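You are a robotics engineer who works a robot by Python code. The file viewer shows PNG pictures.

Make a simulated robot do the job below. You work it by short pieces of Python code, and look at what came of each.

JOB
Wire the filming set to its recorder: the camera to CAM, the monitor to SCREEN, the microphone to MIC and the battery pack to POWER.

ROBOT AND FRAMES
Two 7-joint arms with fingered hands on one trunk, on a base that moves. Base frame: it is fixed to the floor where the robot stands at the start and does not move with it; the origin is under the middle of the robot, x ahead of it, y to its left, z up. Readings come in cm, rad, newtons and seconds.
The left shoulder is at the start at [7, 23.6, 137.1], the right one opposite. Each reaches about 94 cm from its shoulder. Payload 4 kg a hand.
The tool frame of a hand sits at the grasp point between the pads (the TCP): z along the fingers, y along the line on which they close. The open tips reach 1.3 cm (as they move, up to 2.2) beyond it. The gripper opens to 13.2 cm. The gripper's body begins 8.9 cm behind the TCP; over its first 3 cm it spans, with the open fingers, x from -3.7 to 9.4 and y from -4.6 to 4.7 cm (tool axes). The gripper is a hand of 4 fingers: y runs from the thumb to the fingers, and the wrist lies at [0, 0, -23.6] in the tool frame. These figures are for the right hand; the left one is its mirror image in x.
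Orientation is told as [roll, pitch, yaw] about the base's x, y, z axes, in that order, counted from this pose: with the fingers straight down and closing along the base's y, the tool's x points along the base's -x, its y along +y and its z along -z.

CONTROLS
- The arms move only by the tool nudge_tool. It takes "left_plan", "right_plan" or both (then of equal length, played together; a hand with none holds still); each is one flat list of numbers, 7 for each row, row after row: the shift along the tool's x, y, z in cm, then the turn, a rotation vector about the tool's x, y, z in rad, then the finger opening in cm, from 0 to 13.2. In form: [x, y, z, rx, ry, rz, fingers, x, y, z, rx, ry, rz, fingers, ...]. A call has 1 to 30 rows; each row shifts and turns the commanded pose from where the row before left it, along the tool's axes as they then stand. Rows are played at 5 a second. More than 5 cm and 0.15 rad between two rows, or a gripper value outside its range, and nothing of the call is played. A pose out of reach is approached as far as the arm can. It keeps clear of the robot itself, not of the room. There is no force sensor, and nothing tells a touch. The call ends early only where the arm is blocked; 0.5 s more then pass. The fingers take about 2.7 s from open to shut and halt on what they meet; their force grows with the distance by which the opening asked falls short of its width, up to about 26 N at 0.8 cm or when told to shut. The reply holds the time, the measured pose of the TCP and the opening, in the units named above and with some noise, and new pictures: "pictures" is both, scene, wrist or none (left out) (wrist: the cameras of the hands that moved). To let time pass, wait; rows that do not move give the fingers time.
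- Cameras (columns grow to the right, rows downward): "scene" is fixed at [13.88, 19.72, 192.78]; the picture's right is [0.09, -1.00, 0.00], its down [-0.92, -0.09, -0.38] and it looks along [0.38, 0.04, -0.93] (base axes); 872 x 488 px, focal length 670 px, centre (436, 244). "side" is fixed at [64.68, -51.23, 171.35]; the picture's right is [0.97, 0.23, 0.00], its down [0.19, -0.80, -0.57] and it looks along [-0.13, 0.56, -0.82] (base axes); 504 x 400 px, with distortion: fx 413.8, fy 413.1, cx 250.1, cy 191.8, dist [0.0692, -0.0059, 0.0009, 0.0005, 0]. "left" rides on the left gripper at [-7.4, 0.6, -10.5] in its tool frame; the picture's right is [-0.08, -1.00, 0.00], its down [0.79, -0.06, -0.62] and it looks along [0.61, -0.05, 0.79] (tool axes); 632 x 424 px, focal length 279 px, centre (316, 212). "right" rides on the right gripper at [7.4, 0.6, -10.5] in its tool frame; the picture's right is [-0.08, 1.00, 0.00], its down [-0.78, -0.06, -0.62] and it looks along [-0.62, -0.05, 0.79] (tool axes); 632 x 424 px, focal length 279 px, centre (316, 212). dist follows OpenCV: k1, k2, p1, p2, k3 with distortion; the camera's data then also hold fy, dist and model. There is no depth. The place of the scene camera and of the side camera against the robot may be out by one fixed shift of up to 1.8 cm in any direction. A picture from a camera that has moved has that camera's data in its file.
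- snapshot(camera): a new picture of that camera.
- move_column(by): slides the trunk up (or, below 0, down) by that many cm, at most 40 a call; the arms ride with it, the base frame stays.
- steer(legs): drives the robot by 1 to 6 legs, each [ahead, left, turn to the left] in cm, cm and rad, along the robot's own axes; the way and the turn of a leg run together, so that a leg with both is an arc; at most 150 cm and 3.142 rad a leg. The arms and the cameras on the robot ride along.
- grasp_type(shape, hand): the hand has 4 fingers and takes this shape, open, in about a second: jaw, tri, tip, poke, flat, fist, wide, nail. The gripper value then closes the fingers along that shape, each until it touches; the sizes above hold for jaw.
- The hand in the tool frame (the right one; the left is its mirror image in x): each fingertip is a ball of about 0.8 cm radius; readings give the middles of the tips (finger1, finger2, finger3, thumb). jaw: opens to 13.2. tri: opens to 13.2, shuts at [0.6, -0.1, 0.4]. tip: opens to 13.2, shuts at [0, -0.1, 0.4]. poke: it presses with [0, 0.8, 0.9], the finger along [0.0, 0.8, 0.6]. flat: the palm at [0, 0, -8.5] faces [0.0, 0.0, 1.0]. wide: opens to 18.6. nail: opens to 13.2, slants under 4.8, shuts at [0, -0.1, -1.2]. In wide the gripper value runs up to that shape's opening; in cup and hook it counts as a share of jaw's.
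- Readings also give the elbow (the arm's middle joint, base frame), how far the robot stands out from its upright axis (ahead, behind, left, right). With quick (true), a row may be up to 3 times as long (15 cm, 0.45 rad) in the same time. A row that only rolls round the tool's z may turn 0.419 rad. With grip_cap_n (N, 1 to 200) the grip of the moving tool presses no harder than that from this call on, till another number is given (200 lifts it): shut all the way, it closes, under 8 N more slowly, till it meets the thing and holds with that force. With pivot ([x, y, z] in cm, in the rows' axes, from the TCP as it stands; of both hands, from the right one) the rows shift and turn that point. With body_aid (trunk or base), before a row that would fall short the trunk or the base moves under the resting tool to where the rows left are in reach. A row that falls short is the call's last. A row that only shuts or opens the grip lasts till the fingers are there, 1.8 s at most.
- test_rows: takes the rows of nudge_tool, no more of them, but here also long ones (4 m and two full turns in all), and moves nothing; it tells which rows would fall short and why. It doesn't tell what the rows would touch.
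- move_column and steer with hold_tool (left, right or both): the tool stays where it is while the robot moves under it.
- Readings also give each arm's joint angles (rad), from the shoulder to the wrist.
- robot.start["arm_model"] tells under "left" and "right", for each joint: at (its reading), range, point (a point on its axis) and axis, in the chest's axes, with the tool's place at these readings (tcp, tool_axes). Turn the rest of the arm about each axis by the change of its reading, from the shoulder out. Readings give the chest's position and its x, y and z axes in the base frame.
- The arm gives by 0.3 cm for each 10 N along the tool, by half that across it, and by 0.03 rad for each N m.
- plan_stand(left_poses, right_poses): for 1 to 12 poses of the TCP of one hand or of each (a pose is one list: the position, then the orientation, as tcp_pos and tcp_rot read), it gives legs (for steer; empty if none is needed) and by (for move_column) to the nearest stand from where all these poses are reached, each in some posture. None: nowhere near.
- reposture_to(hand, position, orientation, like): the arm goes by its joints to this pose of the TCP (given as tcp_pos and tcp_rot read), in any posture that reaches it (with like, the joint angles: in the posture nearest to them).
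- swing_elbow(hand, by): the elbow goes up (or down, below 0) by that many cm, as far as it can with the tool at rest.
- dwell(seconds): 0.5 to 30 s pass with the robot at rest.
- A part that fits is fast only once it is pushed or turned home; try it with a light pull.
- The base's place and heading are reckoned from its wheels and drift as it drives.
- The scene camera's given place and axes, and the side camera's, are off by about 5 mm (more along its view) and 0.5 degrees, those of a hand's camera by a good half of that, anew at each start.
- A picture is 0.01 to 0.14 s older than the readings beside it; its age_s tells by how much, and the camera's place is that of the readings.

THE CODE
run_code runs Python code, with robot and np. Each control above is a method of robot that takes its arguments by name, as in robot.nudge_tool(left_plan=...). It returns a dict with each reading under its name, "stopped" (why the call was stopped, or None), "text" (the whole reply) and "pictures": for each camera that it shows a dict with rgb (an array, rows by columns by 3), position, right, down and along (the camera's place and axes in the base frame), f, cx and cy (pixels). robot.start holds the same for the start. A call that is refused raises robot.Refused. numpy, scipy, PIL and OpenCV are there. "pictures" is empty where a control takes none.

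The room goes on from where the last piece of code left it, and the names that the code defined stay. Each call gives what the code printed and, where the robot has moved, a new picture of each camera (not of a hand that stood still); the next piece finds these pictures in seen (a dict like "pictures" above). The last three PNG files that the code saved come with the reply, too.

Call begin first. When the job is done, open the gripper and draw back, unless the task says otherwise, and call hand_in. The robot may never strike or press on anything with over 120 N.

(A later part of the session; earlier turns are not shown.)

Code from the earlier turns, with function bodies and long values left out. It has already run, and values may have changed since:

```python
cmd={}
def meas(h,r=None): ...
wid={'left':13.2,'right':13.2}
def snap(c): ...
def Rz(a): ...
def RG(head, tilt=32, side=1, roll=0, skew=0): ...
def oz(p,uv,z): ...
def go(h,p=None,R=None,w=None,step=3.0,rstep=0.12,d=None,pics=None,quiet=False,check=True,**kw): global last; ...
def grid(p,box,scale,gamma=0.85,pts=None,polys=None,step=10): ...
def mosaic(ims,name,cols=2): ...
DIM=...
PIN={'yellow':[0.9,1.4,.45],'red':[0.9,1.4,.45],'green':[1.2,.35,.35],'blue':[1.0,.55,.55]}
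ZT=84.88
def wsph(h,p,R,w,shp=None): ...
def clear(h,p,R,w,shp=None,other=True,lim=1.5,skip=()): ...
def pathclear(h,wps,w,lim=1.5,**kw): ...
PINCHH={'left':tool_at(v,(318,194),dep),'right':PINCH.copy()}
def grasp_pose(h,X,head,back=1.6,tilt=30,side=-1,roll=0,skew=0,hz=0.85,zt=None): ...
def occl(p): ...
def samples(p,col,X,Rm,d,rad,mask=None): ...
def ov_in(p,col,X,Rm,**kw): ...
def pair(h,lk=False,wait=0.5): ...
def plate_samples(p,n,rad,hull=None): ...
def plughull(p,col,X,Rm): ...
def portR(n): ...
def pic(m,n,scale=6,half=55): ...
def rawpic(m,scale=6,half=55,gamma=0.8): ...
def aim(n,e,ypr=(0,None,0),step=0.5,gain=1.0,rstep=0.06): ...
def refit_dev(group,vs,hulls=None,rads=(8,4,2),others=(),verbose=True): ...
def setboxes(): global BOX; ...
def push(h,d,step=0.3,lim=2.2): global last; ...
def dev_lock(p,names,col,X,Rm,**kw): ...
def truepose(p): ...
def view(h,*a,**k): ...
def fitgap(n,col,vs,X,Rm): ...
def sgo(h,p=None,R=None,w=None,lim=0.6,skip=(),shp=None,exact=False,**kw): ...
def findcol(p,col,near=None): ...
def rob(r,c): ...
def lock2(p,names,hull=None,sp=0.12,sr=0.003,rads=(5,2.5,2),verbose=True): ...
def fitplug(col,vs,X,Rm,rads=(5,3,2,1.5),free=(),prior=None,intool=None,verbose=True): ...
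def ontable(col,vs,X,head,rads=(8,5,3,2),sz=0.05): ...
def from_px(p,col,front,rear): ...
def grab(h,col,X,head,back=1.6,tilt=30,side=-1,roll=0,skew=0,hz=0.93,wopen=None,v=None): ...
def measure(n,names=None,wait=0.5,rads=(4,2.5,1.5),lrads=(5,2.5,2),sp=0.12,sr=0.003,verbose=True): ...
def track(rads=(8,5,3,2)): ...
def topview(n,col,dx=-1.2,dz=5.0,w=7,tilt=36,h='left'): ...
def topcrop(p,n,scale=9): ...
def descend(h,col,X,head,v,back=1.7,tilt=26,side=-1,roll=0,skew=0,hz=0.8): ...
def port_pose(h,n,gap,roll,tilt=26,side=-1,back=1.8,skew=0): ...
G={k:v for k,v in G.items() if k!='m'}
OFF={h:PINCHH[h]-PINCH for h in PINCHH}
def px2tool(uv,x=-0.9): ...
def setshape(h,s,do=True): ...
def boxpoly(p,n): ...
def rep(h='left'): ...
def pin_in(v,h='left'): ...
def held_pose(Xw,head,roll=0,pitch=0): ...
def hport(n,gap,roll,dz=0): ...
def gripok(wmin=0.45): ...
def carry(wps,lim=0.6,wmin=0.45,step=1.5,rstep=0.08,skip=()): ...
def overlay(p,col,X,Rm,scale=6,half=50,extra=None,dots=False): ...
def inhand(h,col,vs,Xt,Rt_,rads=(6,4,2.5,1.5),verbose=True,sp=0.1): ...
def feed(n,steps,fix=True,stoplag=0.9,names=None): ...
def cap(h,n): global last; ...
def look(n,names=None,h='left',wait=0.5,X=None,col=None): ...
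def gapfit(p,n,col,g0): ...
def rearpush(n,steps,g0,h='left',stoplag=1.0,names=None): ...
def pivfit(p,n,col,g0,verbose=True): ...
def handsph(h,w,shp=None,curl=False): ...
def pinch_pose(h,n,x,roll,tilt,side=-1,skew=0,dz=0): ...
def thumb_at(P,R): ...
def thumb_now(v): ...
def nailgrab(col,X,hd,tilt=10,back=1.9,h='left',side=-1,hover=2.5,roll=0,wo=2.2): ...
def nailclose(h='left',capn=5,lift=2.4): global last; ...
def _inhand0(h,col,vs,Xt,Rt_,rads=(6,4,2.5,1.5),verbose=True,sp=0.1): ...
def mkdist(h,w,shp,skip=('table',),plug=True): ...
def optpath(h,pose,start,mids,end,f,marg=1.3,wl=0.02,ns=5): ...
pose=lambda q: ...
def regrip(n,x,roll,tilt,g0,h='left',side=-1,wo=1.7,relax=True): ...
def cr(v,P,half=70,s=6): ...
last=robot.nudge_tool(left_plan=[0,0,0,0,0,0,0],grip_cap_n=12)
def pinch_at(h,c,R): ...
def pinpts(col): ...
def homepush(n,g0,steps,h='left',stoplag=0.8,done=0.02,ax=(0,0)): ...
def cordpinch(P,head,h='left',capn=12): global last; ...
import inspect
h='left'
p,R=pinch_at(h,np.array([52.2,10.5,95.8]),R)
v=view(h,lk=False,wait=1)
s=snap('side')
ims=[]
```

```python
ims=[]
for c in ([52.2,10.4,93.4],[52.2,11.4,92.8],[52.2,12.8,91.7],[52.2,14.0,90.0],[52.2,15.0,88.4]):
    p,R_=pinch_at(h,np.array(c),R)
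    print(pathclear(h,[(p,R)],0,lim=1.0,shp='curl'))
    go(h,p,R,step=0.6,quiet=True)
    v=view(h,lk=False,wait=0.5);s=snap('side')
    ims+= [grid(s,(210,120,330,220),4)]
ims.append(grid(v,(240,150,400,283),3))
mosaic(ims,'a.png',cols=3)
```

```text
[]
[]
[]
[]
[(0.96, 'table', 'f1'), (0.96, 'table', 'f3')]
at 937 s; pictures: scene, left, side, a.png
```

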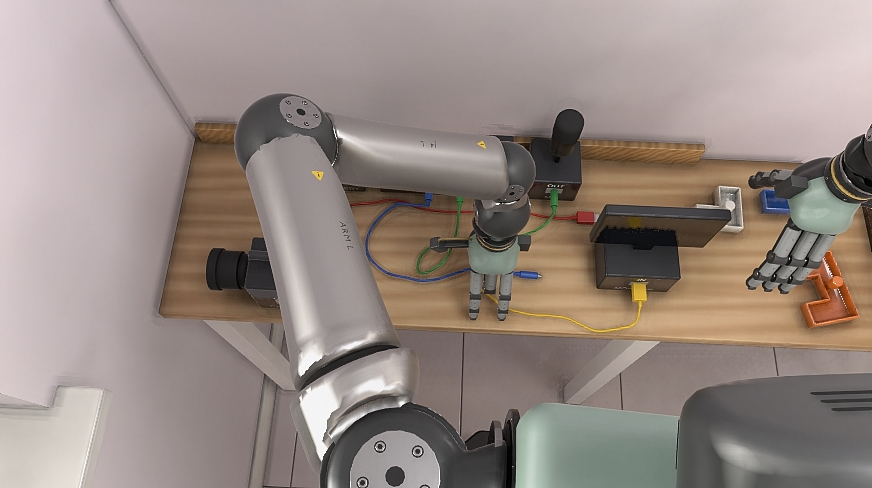

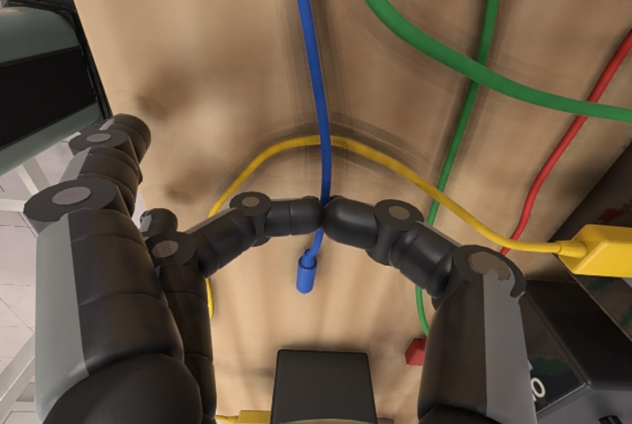

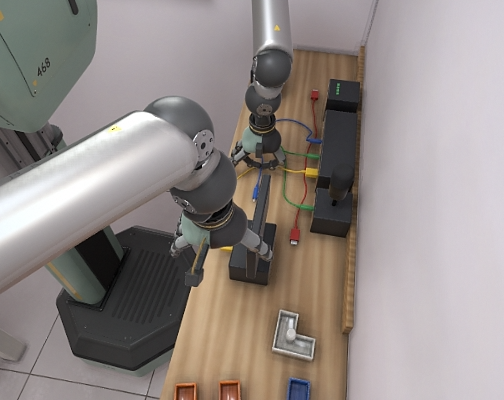

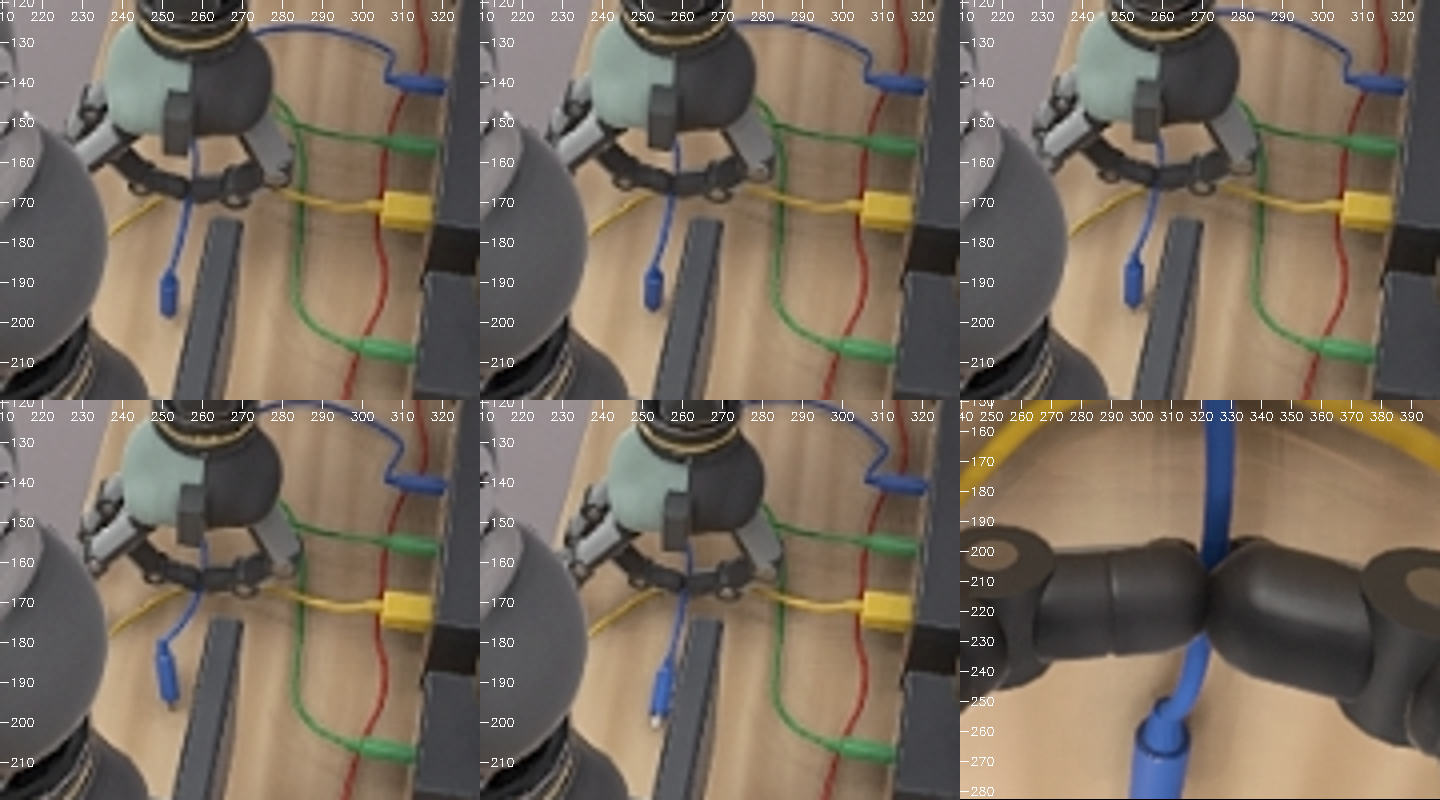

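```python
go(h,w=1.8,grip_cap_n=200,quiet=True)
push(h,(0,0,3),step=1.0)
p,R=pinch_at(h,np.array([52.2,9.0,92.5]),R)
sgo(h,p,R,w=2.2,step=1.5)
v=view(h,lk=False,wait=1)
mosaic([grid(v,(200,90,440,290),4)],'a.png',cols=1)
```

```text
left t 942.0 pos [52.42  8.96 91.55] rot [-0.003, 0.0, 1.639] w 2.1 err [0.24 0.04 0.16] rerr [ 0.  -0.2 -0.1] elb [48.24, 34.35, 135.35] q [1.552, 0.408, -2.021, 1.868, -1.136, -0.154, -0.065]
at 943 s; pictures: scene, left, side, a.png
```

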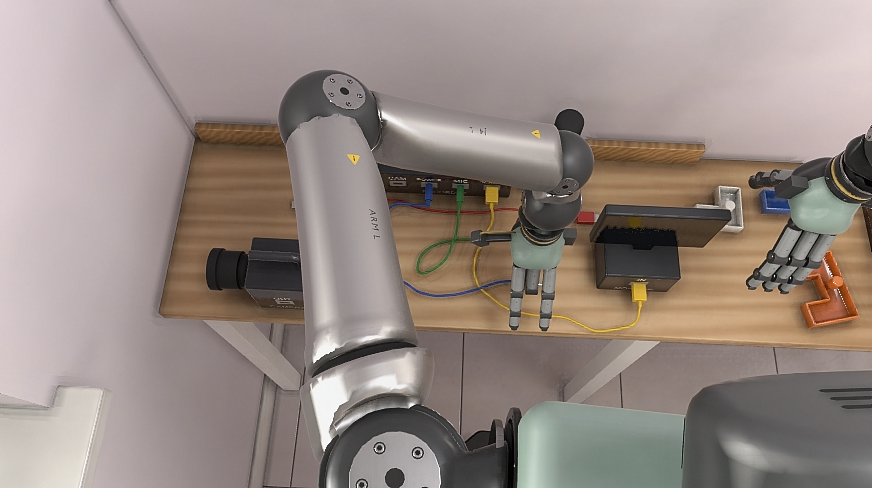

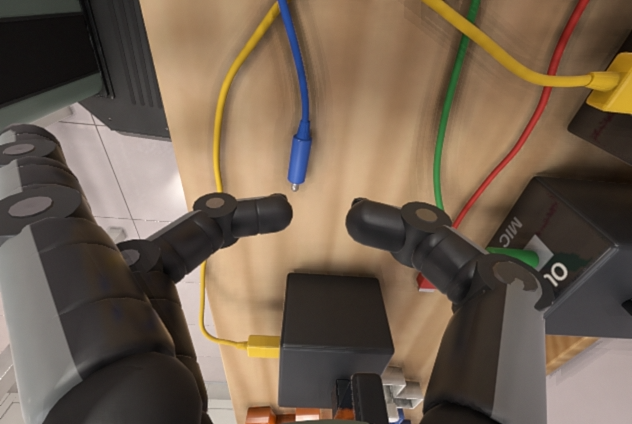

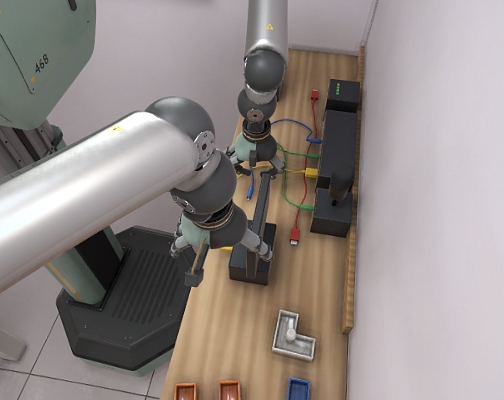

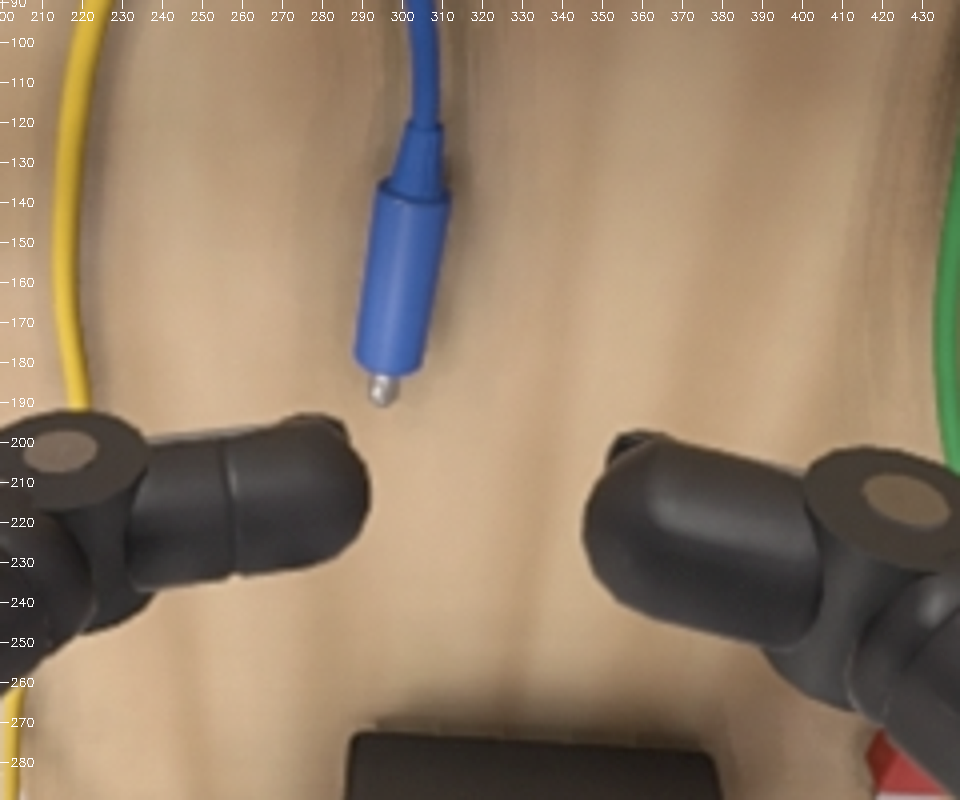

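```python
X,hd=from_px(v,'blue',(296,179),(303,137));X,hd=ontable('blue',[v],X,hd);print(X,hd)
print('yellow',oz(v,(216,150),ZT+0.3),oz(v,(222,100),ZT+.3),oz(v,(270,12),ZT+.3),'green',oz(v,(437,160),ZT+.3))
print(PINCHH,OFF)
print({k:(np.round(b[0],1) if hasattr(b[0],'shape') else b[0],b[1:]) for k,b in BOX.items()} if isinstance(BOX,dict) else BOX)
```

```text
blue X [51.31  6.29 85.48] ypr [-91.56   0.08   0.  ] n [89] med|r| 0.07 
[51.31  6.29 85.48] -91.56347539928205
yellow [46.04  7.52 85.18] [46.59 10.69 85.18] [49.07 15.16 85.18] green [60.21  8.89 85.18]
{'left': array([-0.08, -0.03, -1.11]), 'right': array([ 0.  , -0.1 ,  0.47])} {'left': array([-0.08,  0.09,  0.08]), 'right': array([0., 0., 0.])}
{'rec': (array([70.5, 23.5, 88.5]), (array([ 4.1, 11.4,  3.6]), array([[ 1.  , -0.05,  0.  ],
       [ 0.05,  1.  ,  0.  ],
       [ 0.  ,  0.  ,  1.  ]]))), 'bat': (array([69.5, 41.7, 89.4]), (array([4.1, 4.1, 4.5]), array([[ 1.  , -0.05,  0.  ],
       [ 0.05,  1.  ,  0.  ],
       [ 0.  ,  0.  ,  1.  ]]))), 'mic': (array([71.3,  4.7, 88.4]), (array([4.1, 4.1, 3.5]), array([[ 1.  , -0.04,  0.  ],
       [ 0.04,  1.  ,  0.  ],
       [ 0.  ,  0.  ,  1.  ]]))), 'michead': (array([71.3,  4.7, 98.9]), (array([2. , 2. , 7.5]), array([[ 1.  , -0.04,  0.  ],
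       [ 0.04,  1.  ,  0.  ],
       [ 0.  ,  0.  ,  1.  ]]))), 'mon': (array([55.5, -9.4, 88.4]), (array([4.1, 6. , 3.5]), array([[ 1.  , -0.05,  0.  ],
       [ 0.05,  1.  ,  0.  ],
       [ 0.  ,  0.  ,  1.  ]]))), 'screen': (array([56.6, -9.4, 99.2]), (array([1.1, 9.2, 6.3]), array([[ 1.  , -0.05,  0.  ],
       [ 0.05,  1.  ,  0.  ],
       [ 0.  ,  0.  ,  1.  ]]))), 'cam': (array([47.2, 47.2, 90.3]), (array([4.2, 5.1, 5.4]), array([[ 1.  , -0.04,  0.  ],
       [ 0.04,  1.  ,  0.  ],
       [ 0.  ,  0.  ,  1.  ]]))), 'lens': (array([46.8, 55.9, 90.4]), (array([3.5, 3.8, 3.5]), array([[ 1.  , -0.04,  0.  ],
       [ 0.04,  1.  ,  0.  ],
       [ 0.  ,  0.  ,  1.  ]]))), 'handle': (array([47.1, 48.2, 97.2]), (array([0.9, 4.5, 1.8]), array([[ 1.  , -0.04,  0.  ],
       [ 0.04,  1.  ,  0.  ],
       [ 0.  ,  0.  ,  1.  ]]))), 'table': (array([ 60.5, -20. ,  82.9]), (array([17., 89.,  2.]), array([[ 1.  , -0.05,  0.  ],
       [ 0.05,  1.  ,  0.  ],
       [ 0.  ,  0.  ,  1.  ]]))), 'wallB': (array([ 86.8,  10. , 100. ]), (array([ 10., 100., 100.]), array([[ 1.  , -0.05,  0.  ],
       [ 0.05,  1.  ,  0.  ],
       [ 0.  ,  0.  ,  1.  ]]))), 'wallL': (array([ 40.,  79., 100.]), (array([100.,  10., 100.]), array([[ 1.  , -0.05,  0.  ],
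       [ 0.05,  1.  ,  0.  ],
       [ 0.  ,  0.  ,  1.  ]]))), 'pSCR': (array([64.8, 15.1, 88.9]), (array([1.6 , 1.05, 0.57]), array([[ 1.  , -0.05,  0.  ],
       [ 0.05,  1.  ,  0.  ],
       [ 0.  ,  0.  ,  1.  ]]))), 'cSCR': (array([61.8, 15. , 88.8]), (array([1.5 , 0.4 , 0.45]), array([[ 1.  , -0.05,  0.  ],
       [ 0.05,  1.  ,  0.  ],
       [ 0.  ,  0.  ,  1.  ]]))), 'pmon': (array([49.4, -9.7, 88.9]), (array([1.6 , 1.05, 0.57]), array([[ 1.  , -0.05,  0.  ],
       [ 0.05,  1.  ,  0.  ],
       [ 0.  ,  0.  ,  1.  ]]))), 'cmon': (array([46.4, -9.8, 88.8]), (array([1.5 , 0.4 , 0.45]), array([[ 1.  , -0.05,  0.  ],
       [ 0.05,  1.  ,  0.  ],
       [ 0.  ,  0.  ,  1.  ]]))), 'pMIC': (array([64.5, 20.6, 88.9]), (array([1.6 , 0.57, 0.57]), array([[ 1.  , -0.05,  0.  ],
       [ 0.05,  1.  ,  0.  ],
       [ 0.  ,  0.  ,  1.  ]]))), 'cMIC': (array([61.5, 20.4, 88.8]), (array([1.5 , 0.4 , 0.45]), array([[ 1.  , -0.05,  0.  ],
       [ 0.05,  1.  ,  0.  ],
       [ 0.  ,  0.  ,  1.  ]]))), 'pmic': (array([65.2,  4.4, 88.9]), (array([1.6 , 0.57, 0.57]), array([[ 1.  , -0.04,  0.  ],
       [ 0.04,  1.  ,  0.  ],
       [ 0.  ,  0.  ,  1.  ]]))), 'cmic': (array([62.2,  4.3, 88.8]), (array([1.5 , 0.4 , 0.45]), array([[ 1.  , -0.04,  0.  ],
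       [ 0.04,  1.  ,  0.  ],
       [ 0.  ,  0.  ,  1.  ]]))), 'pPOW': (array([64.2, 26. , 88.9]), (array([1.6 , 0.57, 0.57]), array([[ 1.  , -0.05,  0.  ],
       [ 0.05,  1.  ,  0.  ],
       [ 0.  ,  0.  ,  1.  ]]))), 'cPOW': (array([61.2, 25.8, 88.8]), (array([1.5 , 0.4 , 0.45]), array([[ 1.  , -0.05,  0.  ],
       [ 0.05,  1.  ,  0.  ],
       [ 0.  ,  0.  ,  1.  ]])))}
at 943 s; pictures: none, as the robot has not moved
```

```python
ims,X,hd=nailgrab('blue',X,hd,tilt=0,back=2.0)
mosaic(ims,'a.png')
```

```text
no edges
no edges
pinch in plug [-1.87  0.17  1.03] lag [ 0.38 -0.06  0.63]
t 951.8 lag [ 0.38 -0.06  0.63] tips [[-2.31, 10.14, -1.16], [-0.02, 1.69, -1.12], [2.31, 10.13, -1.17], [-0.03, -1.94, -1.32]] w 1.98
no edges
pinch in plug [-1.89  0.17  0.98]
t 953.0 lag [ 0.5  -0.07  0.83] tips [[-2.31, 10.14, -1.16], [0.04, 1.86, -1.12], [2.31, 10.13, -1.17], [-0.03, -1.94, -1.32]] w 2.1
at 953 s; pictures: scene, left, side, a.png
```

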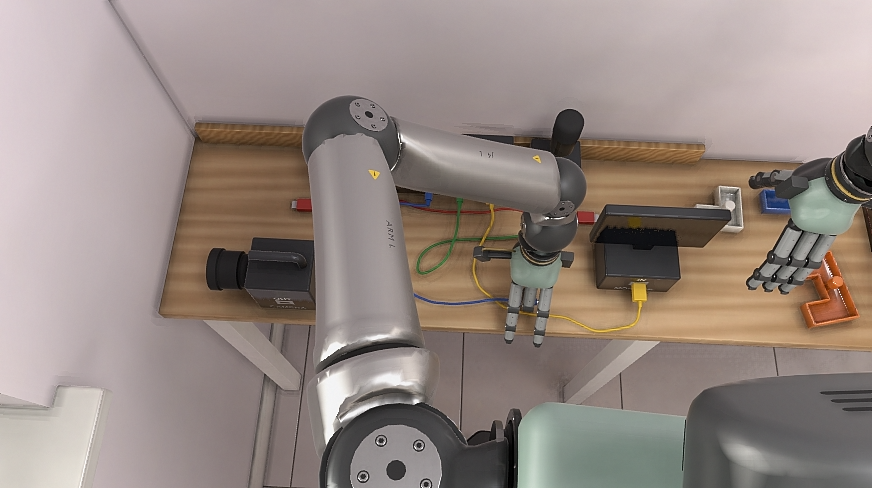

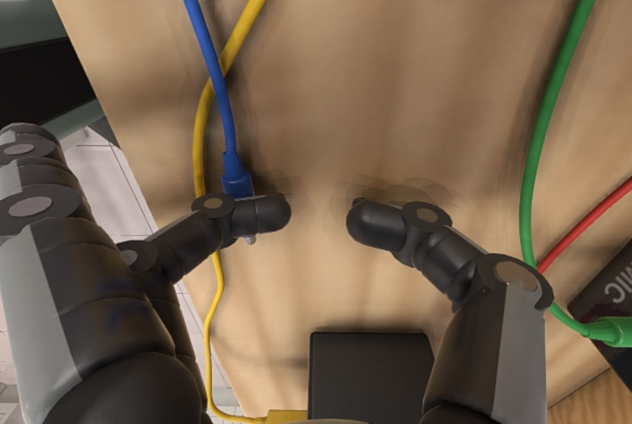

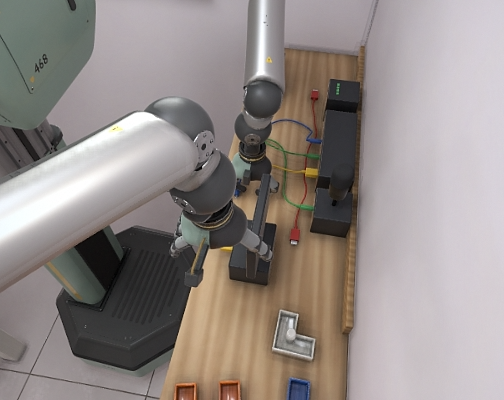

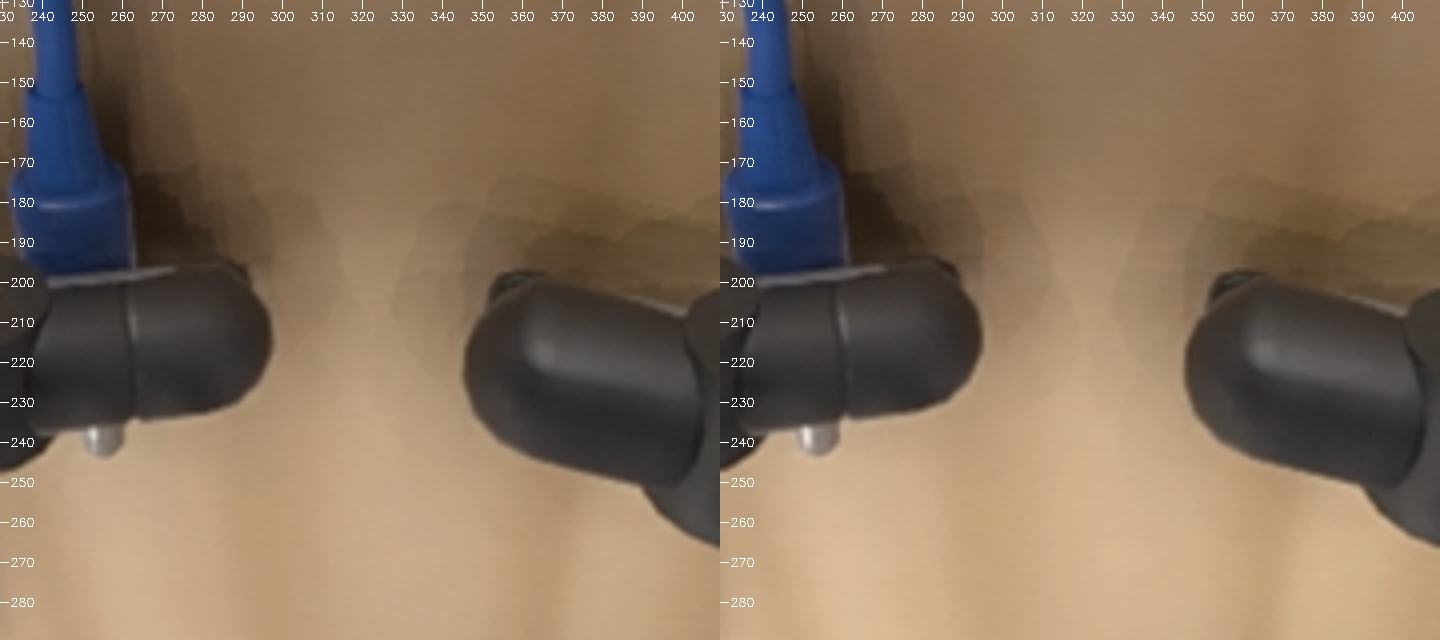

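```python
push(h,(0,0,3),step=1.0)
p,R=pinch_at(h,np.array([49.5,9.0,92.5]),cmd[h][1])
sgo(h,p,R,w=2.2,step=1.5)
v0=view(h,lk=False,wait=1)
v=view(h,lk=False,wait=4)
mosaic([grid(v0,(200,60,440,260),3),grid(v,(200,60,440,260),3)],'a.png',cols=2)
```

```text
left t 955.6 pos [49.57  9.01 91.47] rot [-0.005, 0.004, 1.545] w 2.36 err [0.1  0.09 0.08] rerr [ 0.  -0.4  0.1] elb [48.04, 34.92, 134.95] q [1.566, 0.421, -2.037, 1.965, -1.131, -0.185, -0.084]
at 961 s; pictures: scene, left, side, a.png
```

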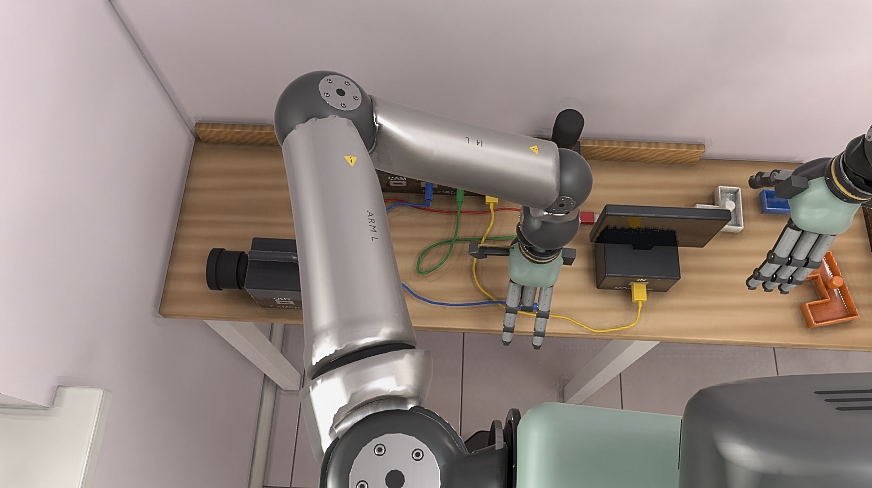

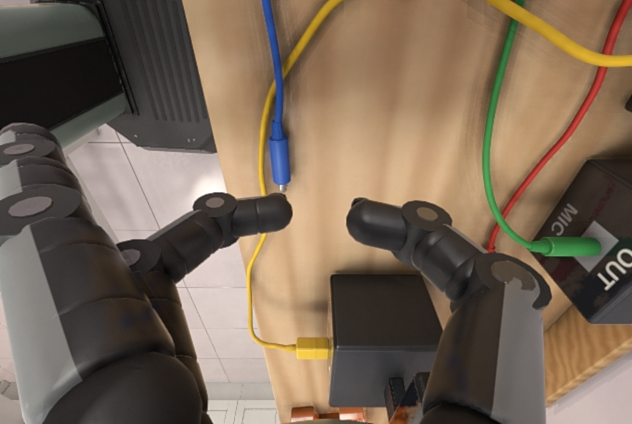

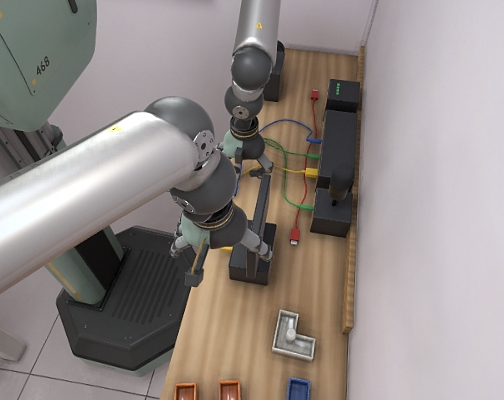

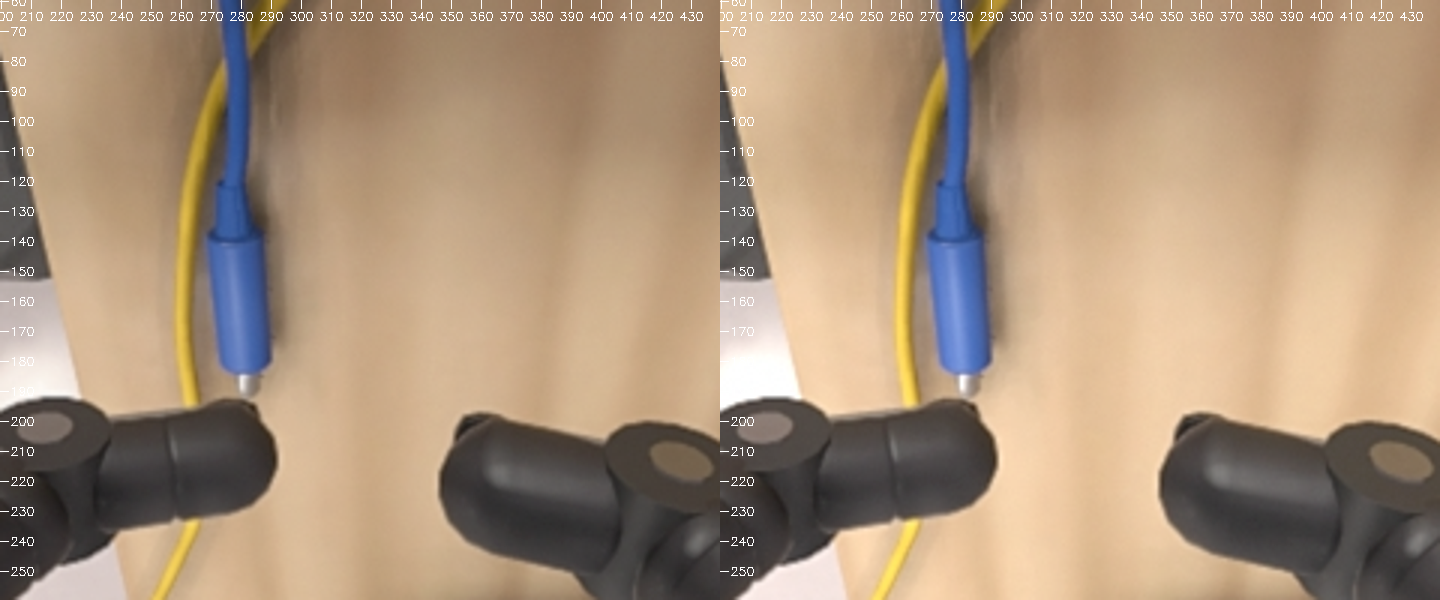

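```python
X,hd=from_px(v,'blue',(283,179),(278,137));X,hd=ontable('blue',[v],X,hd);print(X,hd,'yellow',oz(v,(261,150),ZT+0.3))
gp,gR=grasp_pose(h,X,hd,2.0,0,-1,0,hz=1.55)
sgo(h,gp+[0,0,2.0],gR,w=2.2,step=1.5,quiet=True)
v=view(h,lk=False);X,hd=ontable('blue',[v],X,hd)
v1,e,h1=descend(h,'blue',X,hd,v,back=2.0,tilt=0,side=-1,roll=0,hz=1.5);rep(h)
ims=[grid(v1,(230,130,410,290),4)]
push(h,Rz(h1)@[0,1.6,0],step=0.5);v2=view(h,lk=False);rep(h);ims.append(grid(v2,(230,130,410,290),4))
mosaic(ims,'a.png')
```

```text
blue X [47.42  6.24 85.48] ypr [-86.68   0.13   0.  ] n [89] med|r| 0.10 
[47.42  6.24 85.48] -86.68146748364214 yellow [46.13  8.22 85.18]
blue X [47.46  6.24 85.48] ypr [-86.88  -0.22  -0.  ] n [109] med|r| 0.09 
blue X [47.57  6.36 85.44] ypr [-86.77  -0.29   0.01] n [119] med|r| 0.15 
pinch in plug [-2.02  0.01  0.8 ] lag [0.21 0.2  0.01]
t 963.8 lag [0.21 0.2  0.01] tips [[-2.31, 10.14, -1.16], [0.04, 1.9, -1.03], [2.31, 10.13, -1.17], [-0.02, -2.01, -1.33]] w 2.36
t 965.4 lag [0.11 0.06 0.05] tips [[-2.31, 10.14, -1.16], [0.04, 1.92, -1.03], [2.31, 10.13, -1.17], [-0.02, -2.01, -1.33]] w 2.4
at 965 s; pictures: scene, left, side, a.png
```

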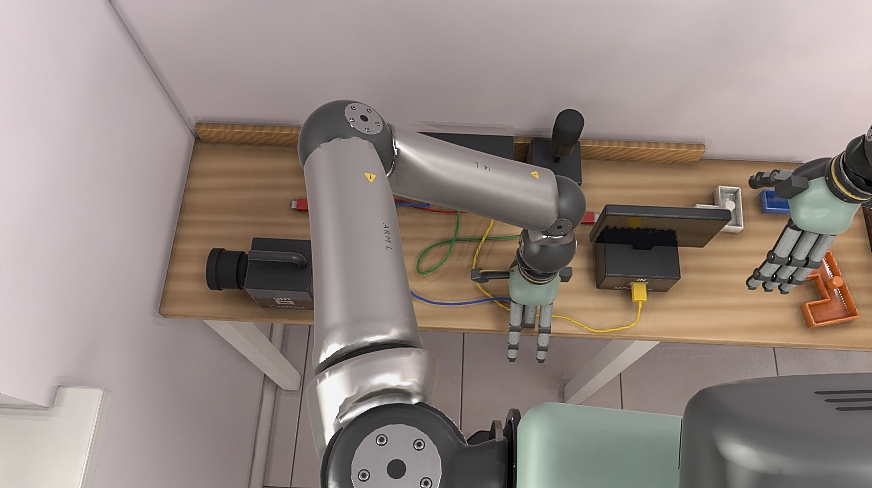

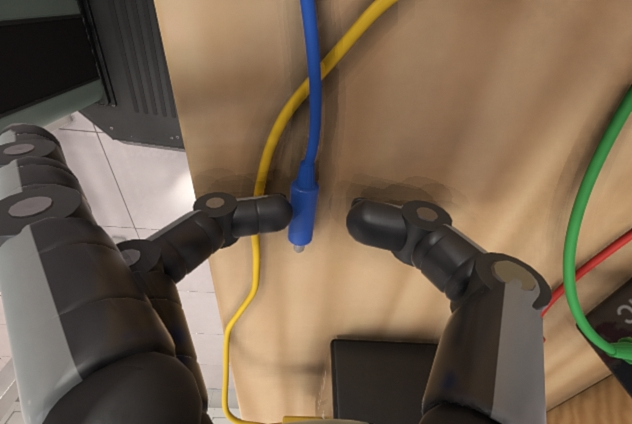

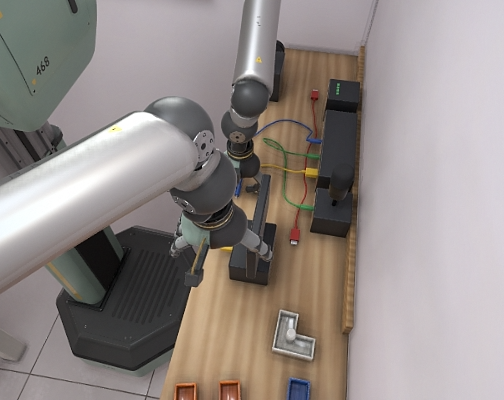

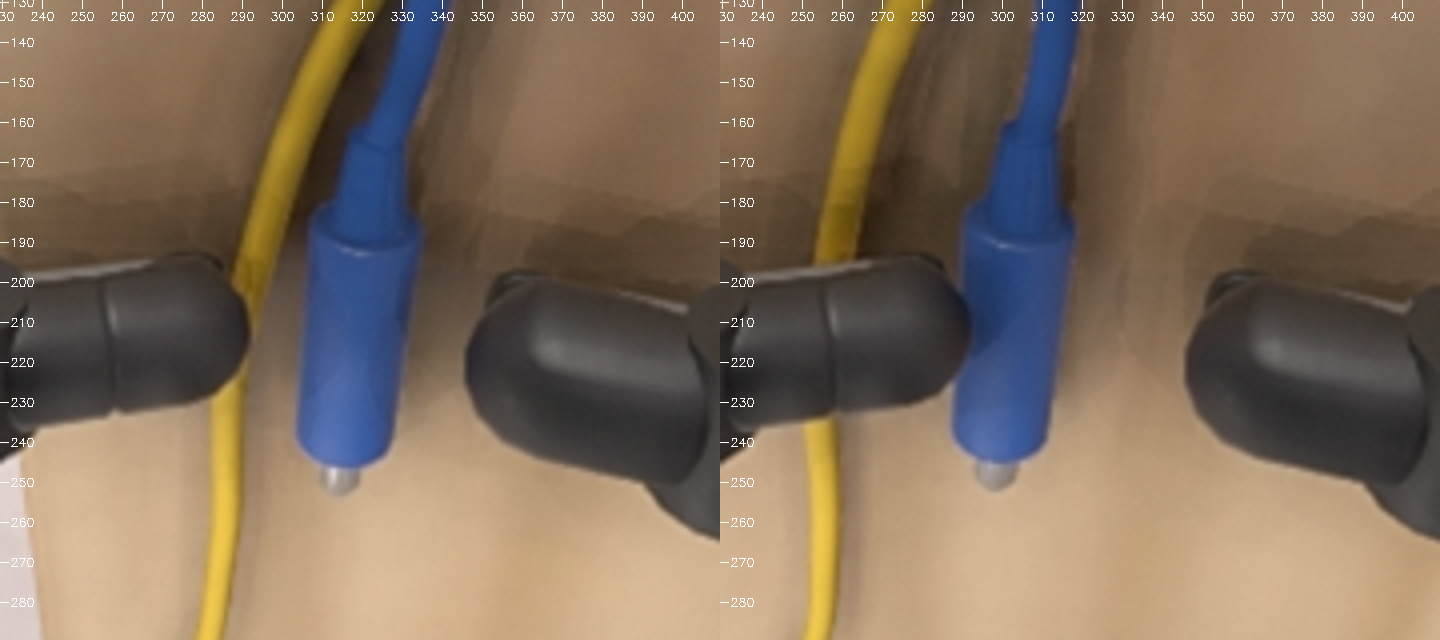

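```python
push(h,Rz(h1)@[0,2.8,0],step=0.5);v2=view(h,lk=False);rep(h);ims=[grid(v2,(230,130,410,290),4)]
X,h1=from_px(v2,'blue',(299,238),(304,186));X,h1=ontable('blue',[v2],X,h1,rads=(5,3,2))
t,Rt=truepose(v2);e=Rz(h1).T@(t+Rt@PINCHH[h]-X);print('pinch in plug',e)
l0=(meas(h)[0]-cmd[h][0])[2]
for k in range(5):
    push(h,[0,0,-0.2]);v2=view(h,lk=False);t,Rt=truepose(v2);X,h1=ontable('blue',[v2],X,h1,rads=(5,3,2))
    e=Rz(h1).T@(t+Rt@PINCHH[h]-X);print('pinch in plug',e);rep(h)
    if (meas(h)[0]-cmd[h][0])[2]-min(l0,0.1)>0.27: break
ims.append(grid(v2,(230,130,410,290),4))
mosaic(ims,'a.png')
```

```text
t 967.7 lag [0.31 0.16 0.05] tips [[-2.31, 10.14, -1.16], [0.04, 1.92, -1.03], [2.31, 10.13, -1.17], [-0.02, -2.01, -1.33]] w 2.4
blue X [50.74  6.67 85.45] ypr [-95.47   0.25  -0.09] n [105] med|r| 0.17 
pinch in plug [-2.07  0.71  0.83]
blue X [50.97  6.6  85.51] ypr [-95.53  -0.13   0.  ] n [114] med|r| 0.13 
pinch in plug [-2.12  0.58  0.73]
t 968.8 lag [0.23 0.2  0.09] tips [[-2.31, 10.14, -1.16], [0.04, 1.92, -1.03], [2.31, 10.13, -1.17], [-0.02, -2.01, -1.33]] w 2.4
blue X [50.95  6.68 85.44] ypr [-95.86   0.35  -0.01] n [122] med|r| 0.21 
pinch in plug [-2.04  0.55  0.45]
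t 969.8 lag [0.16 0.09 0.04] tips [[-2.31, 10.14, -1.16], [0.04, 1.92, -1.03], [2.31, 10.13, -1.17], [-0.02, -2.01, -1.33]] w 2.4
blue X [50.97  6.58 85.47] ypr [-95.8    0.3   -0.01] n [121] med|r| 0.17 
pinch in plug [-2.07  0.48  0.34]
t 970.8 lag [0.24 0.15 0.07] tips [[-2.31, 10.14, -1.16], [0.04, 1.92, -1.03], [2.31, 10.13, -1.17], [-0.02, -2.01, -1.33]] w 2.38
blue X [51.44  6.87 85.48] ypr [-104.45   -0.     -0.01] n [20] med|r| 0.41 
pinch in plug [-1.86 -0.28  0.18]
t 972.0 lag [0.26 0.2  0.23] tips [[-2.36, 9.91, -0.95], [0.0, 1.55, -1.19], [2.32, 9.99, -1.03], [-0.06, -1.9, -1.4]] w 1.88
blue X [51.72  6.79 85.46] ypr [-91.89   0.14   0.21] n [123] med|r| 0.10 
pinch in plug [-1.97 -0.04  0.29]
t 973.2 lag [0.23 0.17 0.37] tips [[-2.32, 10.34, -1.25], [0.01, 1.85, -1.1], [2.3, 10.29, -1.24], [-0.01, -1.94, -1.31]] w 2.2
at 973 s; pictures: scene, left, side, a.png
```

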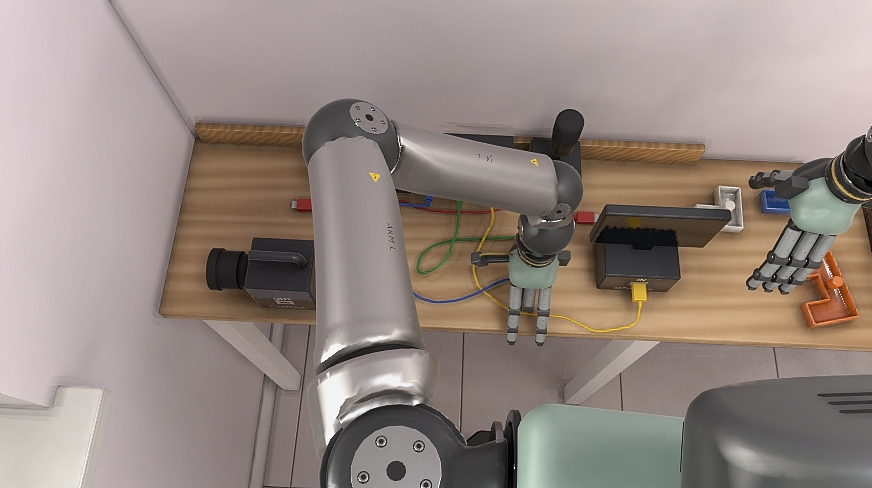

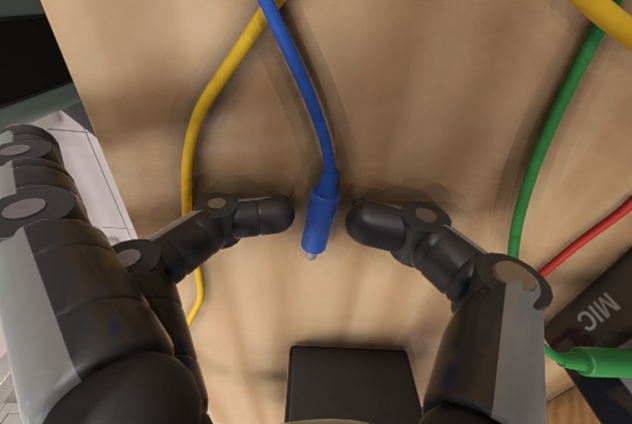

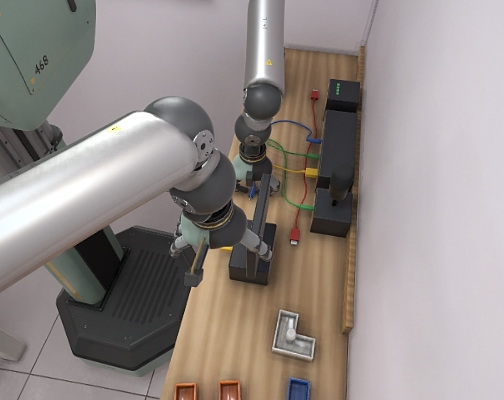

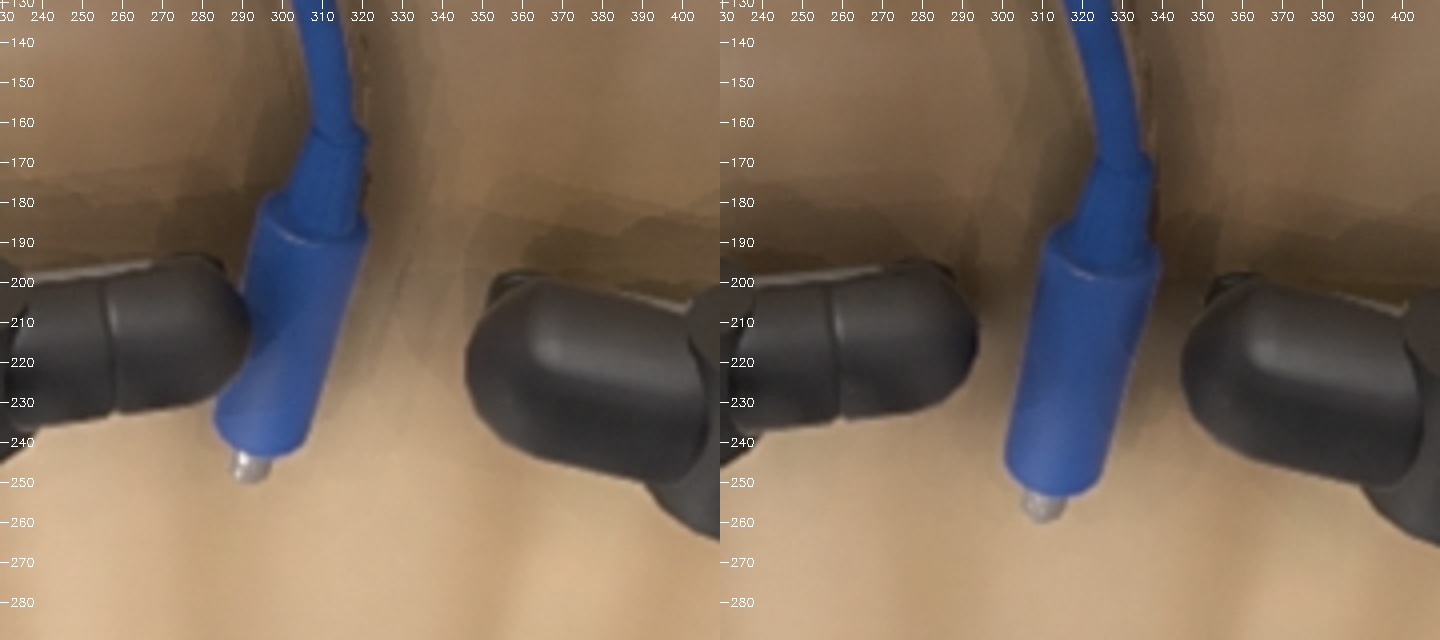

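```python
G.update(h=h,col='blue',X=Rt.T@(X-t),R=Rt.T@Rz(h1),back=2.0,ref=None)
def nailclose(h='left',capn=5,lift=2.4,w=0):
    global last
    last=robot.nudge_tool(**{h+'_plan':[0,0,0,0,0,0,w]},grip_cap_n=capn);wid[h]=w
    v3=view(h,lk=False,wait=1);rep(h);pin_in(v3,h);ims=[ov_in(v3,G['col'],G['X'],G['R'],scale=5,half=55)]
    push(h,(0,0,lift),step=0.8)
    for wt in (0.5,2):
        v3=view(h,lk=False,wait=wt);rep(h);pin_in(v3,h);ims.append(ov_in(v3,G['col'],G['X'],G['R'],scale=5,half=55))
    return ims
ims=nailclose(w=0.2)
mosaic(ims,'a.png',cols=3)
```

```text
t 975.0 lag [0.15 0.17 0.34] tips [[-2.31, 9.25, -0.41], [-0.05, 1.05, -1.19], [2.32, 9.26, -0.46], [-0.01, -1.48, -1.4]] w 1.03
tip [51.75  5.68 85.49] ypr [-89.59   1.97  -0.26] pinch in plug [-1.84 -0.19  0.06] n [89]
t 976.6 lag [ 0.24  0.04 -0.04] tips [[-2.28, 8.18, 0.1], [-0.05, 1.05, -1.19], [2.27, 8.2, 0.23], [-0.03, -1.5, -1.27]] w 0.8
tip [51.85  5.7  87.52] ypr [-89.21   0.98  -0.12] pinch in plug [-1.92 -0.13  0.27] n [87]
t 978.6 lag [ 0.24  0.04 -0.05] tips [[-2.28, 8.18, 0.1], [-0.05, 1.05, -1.19], [2.27, 8.2, 0.23], [-0.03, -1.5, -1.27]] w 0.8
tip [51.84  5.7  87.51] ypr [-89.23   0.81  -0.12] pinch in plug [-1.93 -0.13  0.28] n [87]
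at 979 s; pictures: scene, left, side, a.png
```

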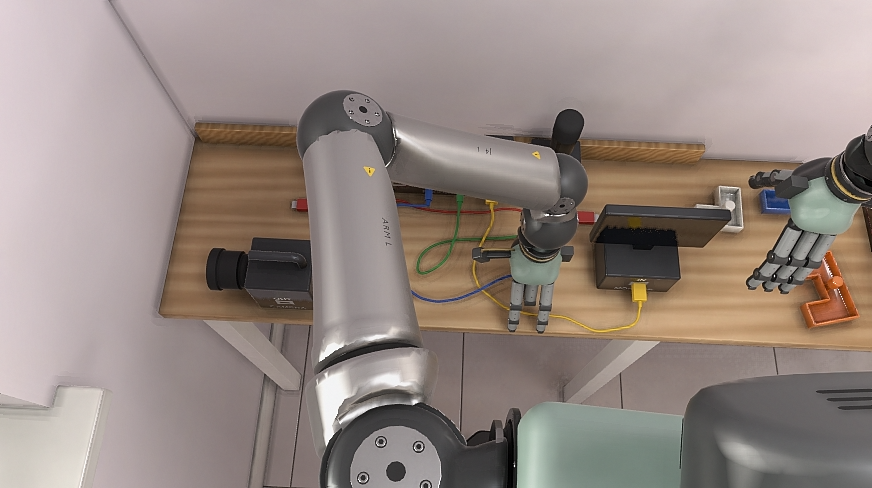

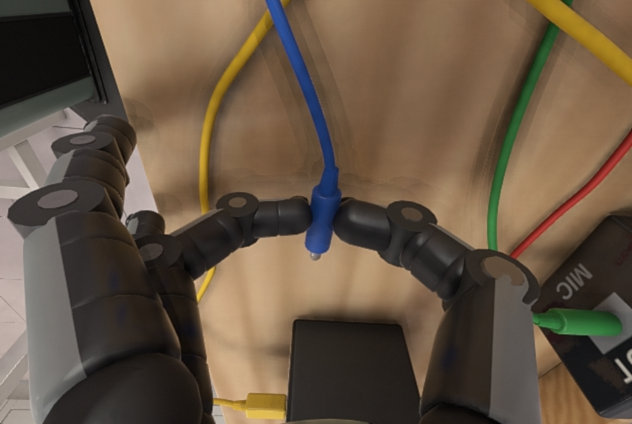

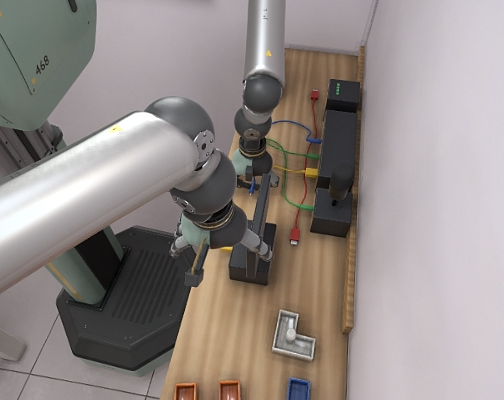

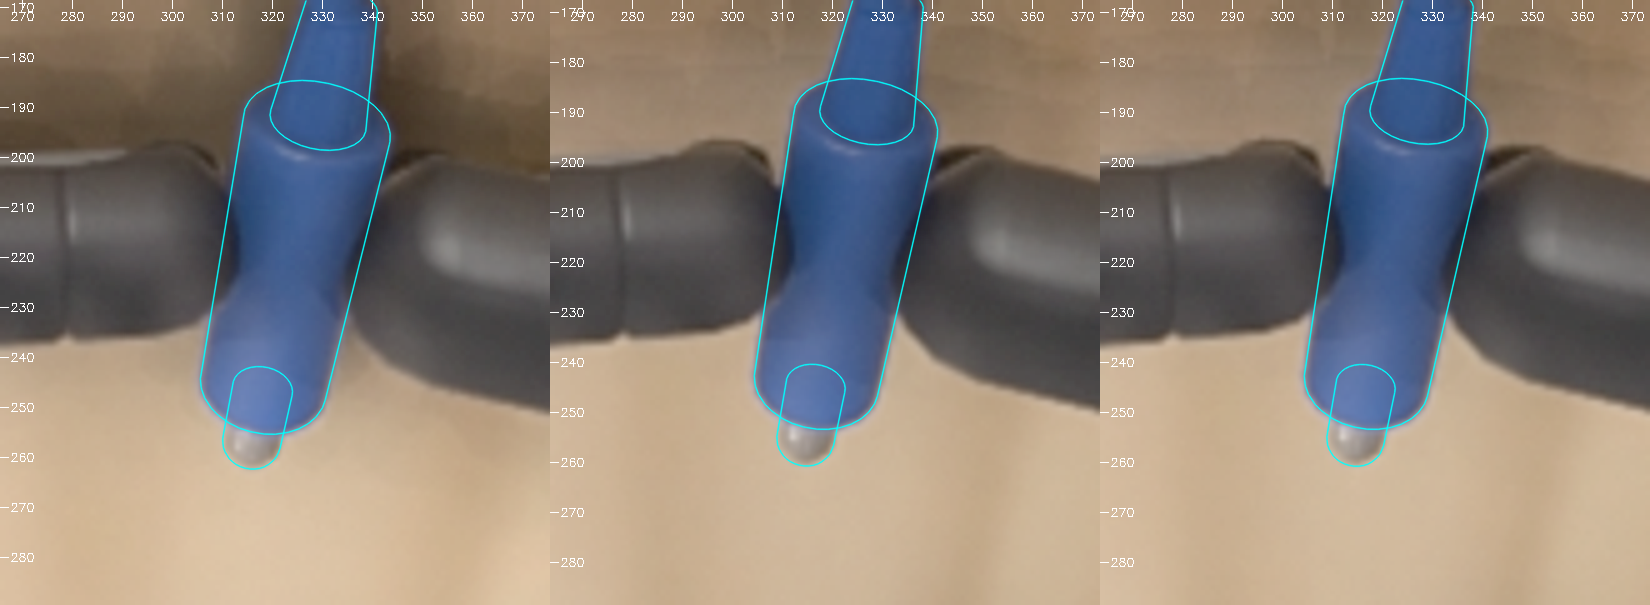

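```python
G['ref']=(G['X'].copy(),G['R'].copy());G['sig']=(0.5,0.04);G['names']=['bat','CAM']
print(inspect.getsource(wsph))
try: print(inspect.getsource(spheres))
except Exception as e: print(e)
for roll in (0,10,20,26,32,38,45):
    for gap in (2.0,0.9,0.4,0):
        p,R=hport('bat',gap,roll)
        print(roll,gap,clear(h,p,R,0.8,shp='held',lim=1.0))
```

```text
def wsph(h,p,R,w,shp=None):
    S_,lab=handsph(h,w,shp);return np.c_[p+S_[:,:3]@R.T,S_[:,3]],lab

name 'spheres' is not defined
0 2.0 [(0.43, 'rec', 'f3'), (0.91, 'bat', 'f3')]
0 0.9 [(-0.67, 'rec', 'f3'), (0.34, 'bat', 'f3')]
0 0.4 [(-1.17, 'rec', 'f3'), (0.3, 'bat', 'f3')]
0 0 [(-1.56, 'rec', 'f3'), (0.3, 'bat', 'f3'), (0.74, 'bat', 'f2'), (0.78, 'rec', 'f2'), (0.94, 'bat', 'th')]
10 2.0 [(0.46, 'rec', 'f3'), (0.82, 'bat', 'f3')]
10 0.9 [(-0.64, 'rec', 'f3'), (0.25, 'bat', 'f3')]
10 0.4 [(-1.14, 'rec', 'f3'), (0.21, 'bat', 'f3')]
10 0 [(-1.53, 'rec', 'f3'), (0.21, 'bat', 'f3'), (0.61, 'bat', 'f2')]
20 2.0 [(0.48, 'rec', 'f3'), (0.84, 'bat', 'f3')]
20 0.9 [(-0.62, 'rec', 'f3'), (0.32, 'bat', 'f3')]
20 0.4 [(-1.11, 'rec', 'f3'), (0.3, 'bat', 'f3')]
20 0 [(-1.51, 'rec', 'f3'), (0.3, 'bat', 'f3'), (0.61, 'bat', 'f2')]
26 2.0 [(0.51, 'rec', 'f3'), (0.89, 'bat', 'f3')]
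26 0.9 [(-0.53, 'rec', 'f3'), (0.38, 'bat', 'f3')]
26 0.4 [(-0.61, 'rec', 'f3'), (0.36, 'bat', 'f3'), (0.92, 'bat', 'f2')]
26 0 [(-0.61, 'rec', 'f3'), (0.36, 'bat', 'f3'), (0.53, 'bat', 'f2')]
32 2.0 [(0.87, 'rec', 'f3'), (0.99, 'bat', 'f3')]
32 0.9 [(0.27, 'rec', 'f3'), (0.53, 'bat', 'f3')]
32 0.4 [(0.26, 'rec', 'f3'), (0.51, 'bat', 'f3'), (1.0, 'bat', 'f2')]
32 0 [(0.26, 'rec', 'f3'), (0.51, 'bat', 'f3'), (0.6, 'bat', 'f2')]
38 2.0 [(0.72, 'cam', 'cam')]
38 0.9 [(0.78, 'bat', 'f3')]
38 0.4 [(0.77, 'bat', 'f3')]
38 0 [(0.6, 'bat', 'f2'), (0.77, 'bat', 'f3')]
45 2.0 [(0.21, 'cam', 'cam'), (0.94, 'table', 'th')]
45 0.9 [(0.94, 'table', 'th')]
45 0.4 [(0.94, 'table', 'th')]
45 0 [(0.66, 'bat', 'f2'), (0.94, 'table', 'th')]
at 979 s; pictures: none, as the robot has not moved
```

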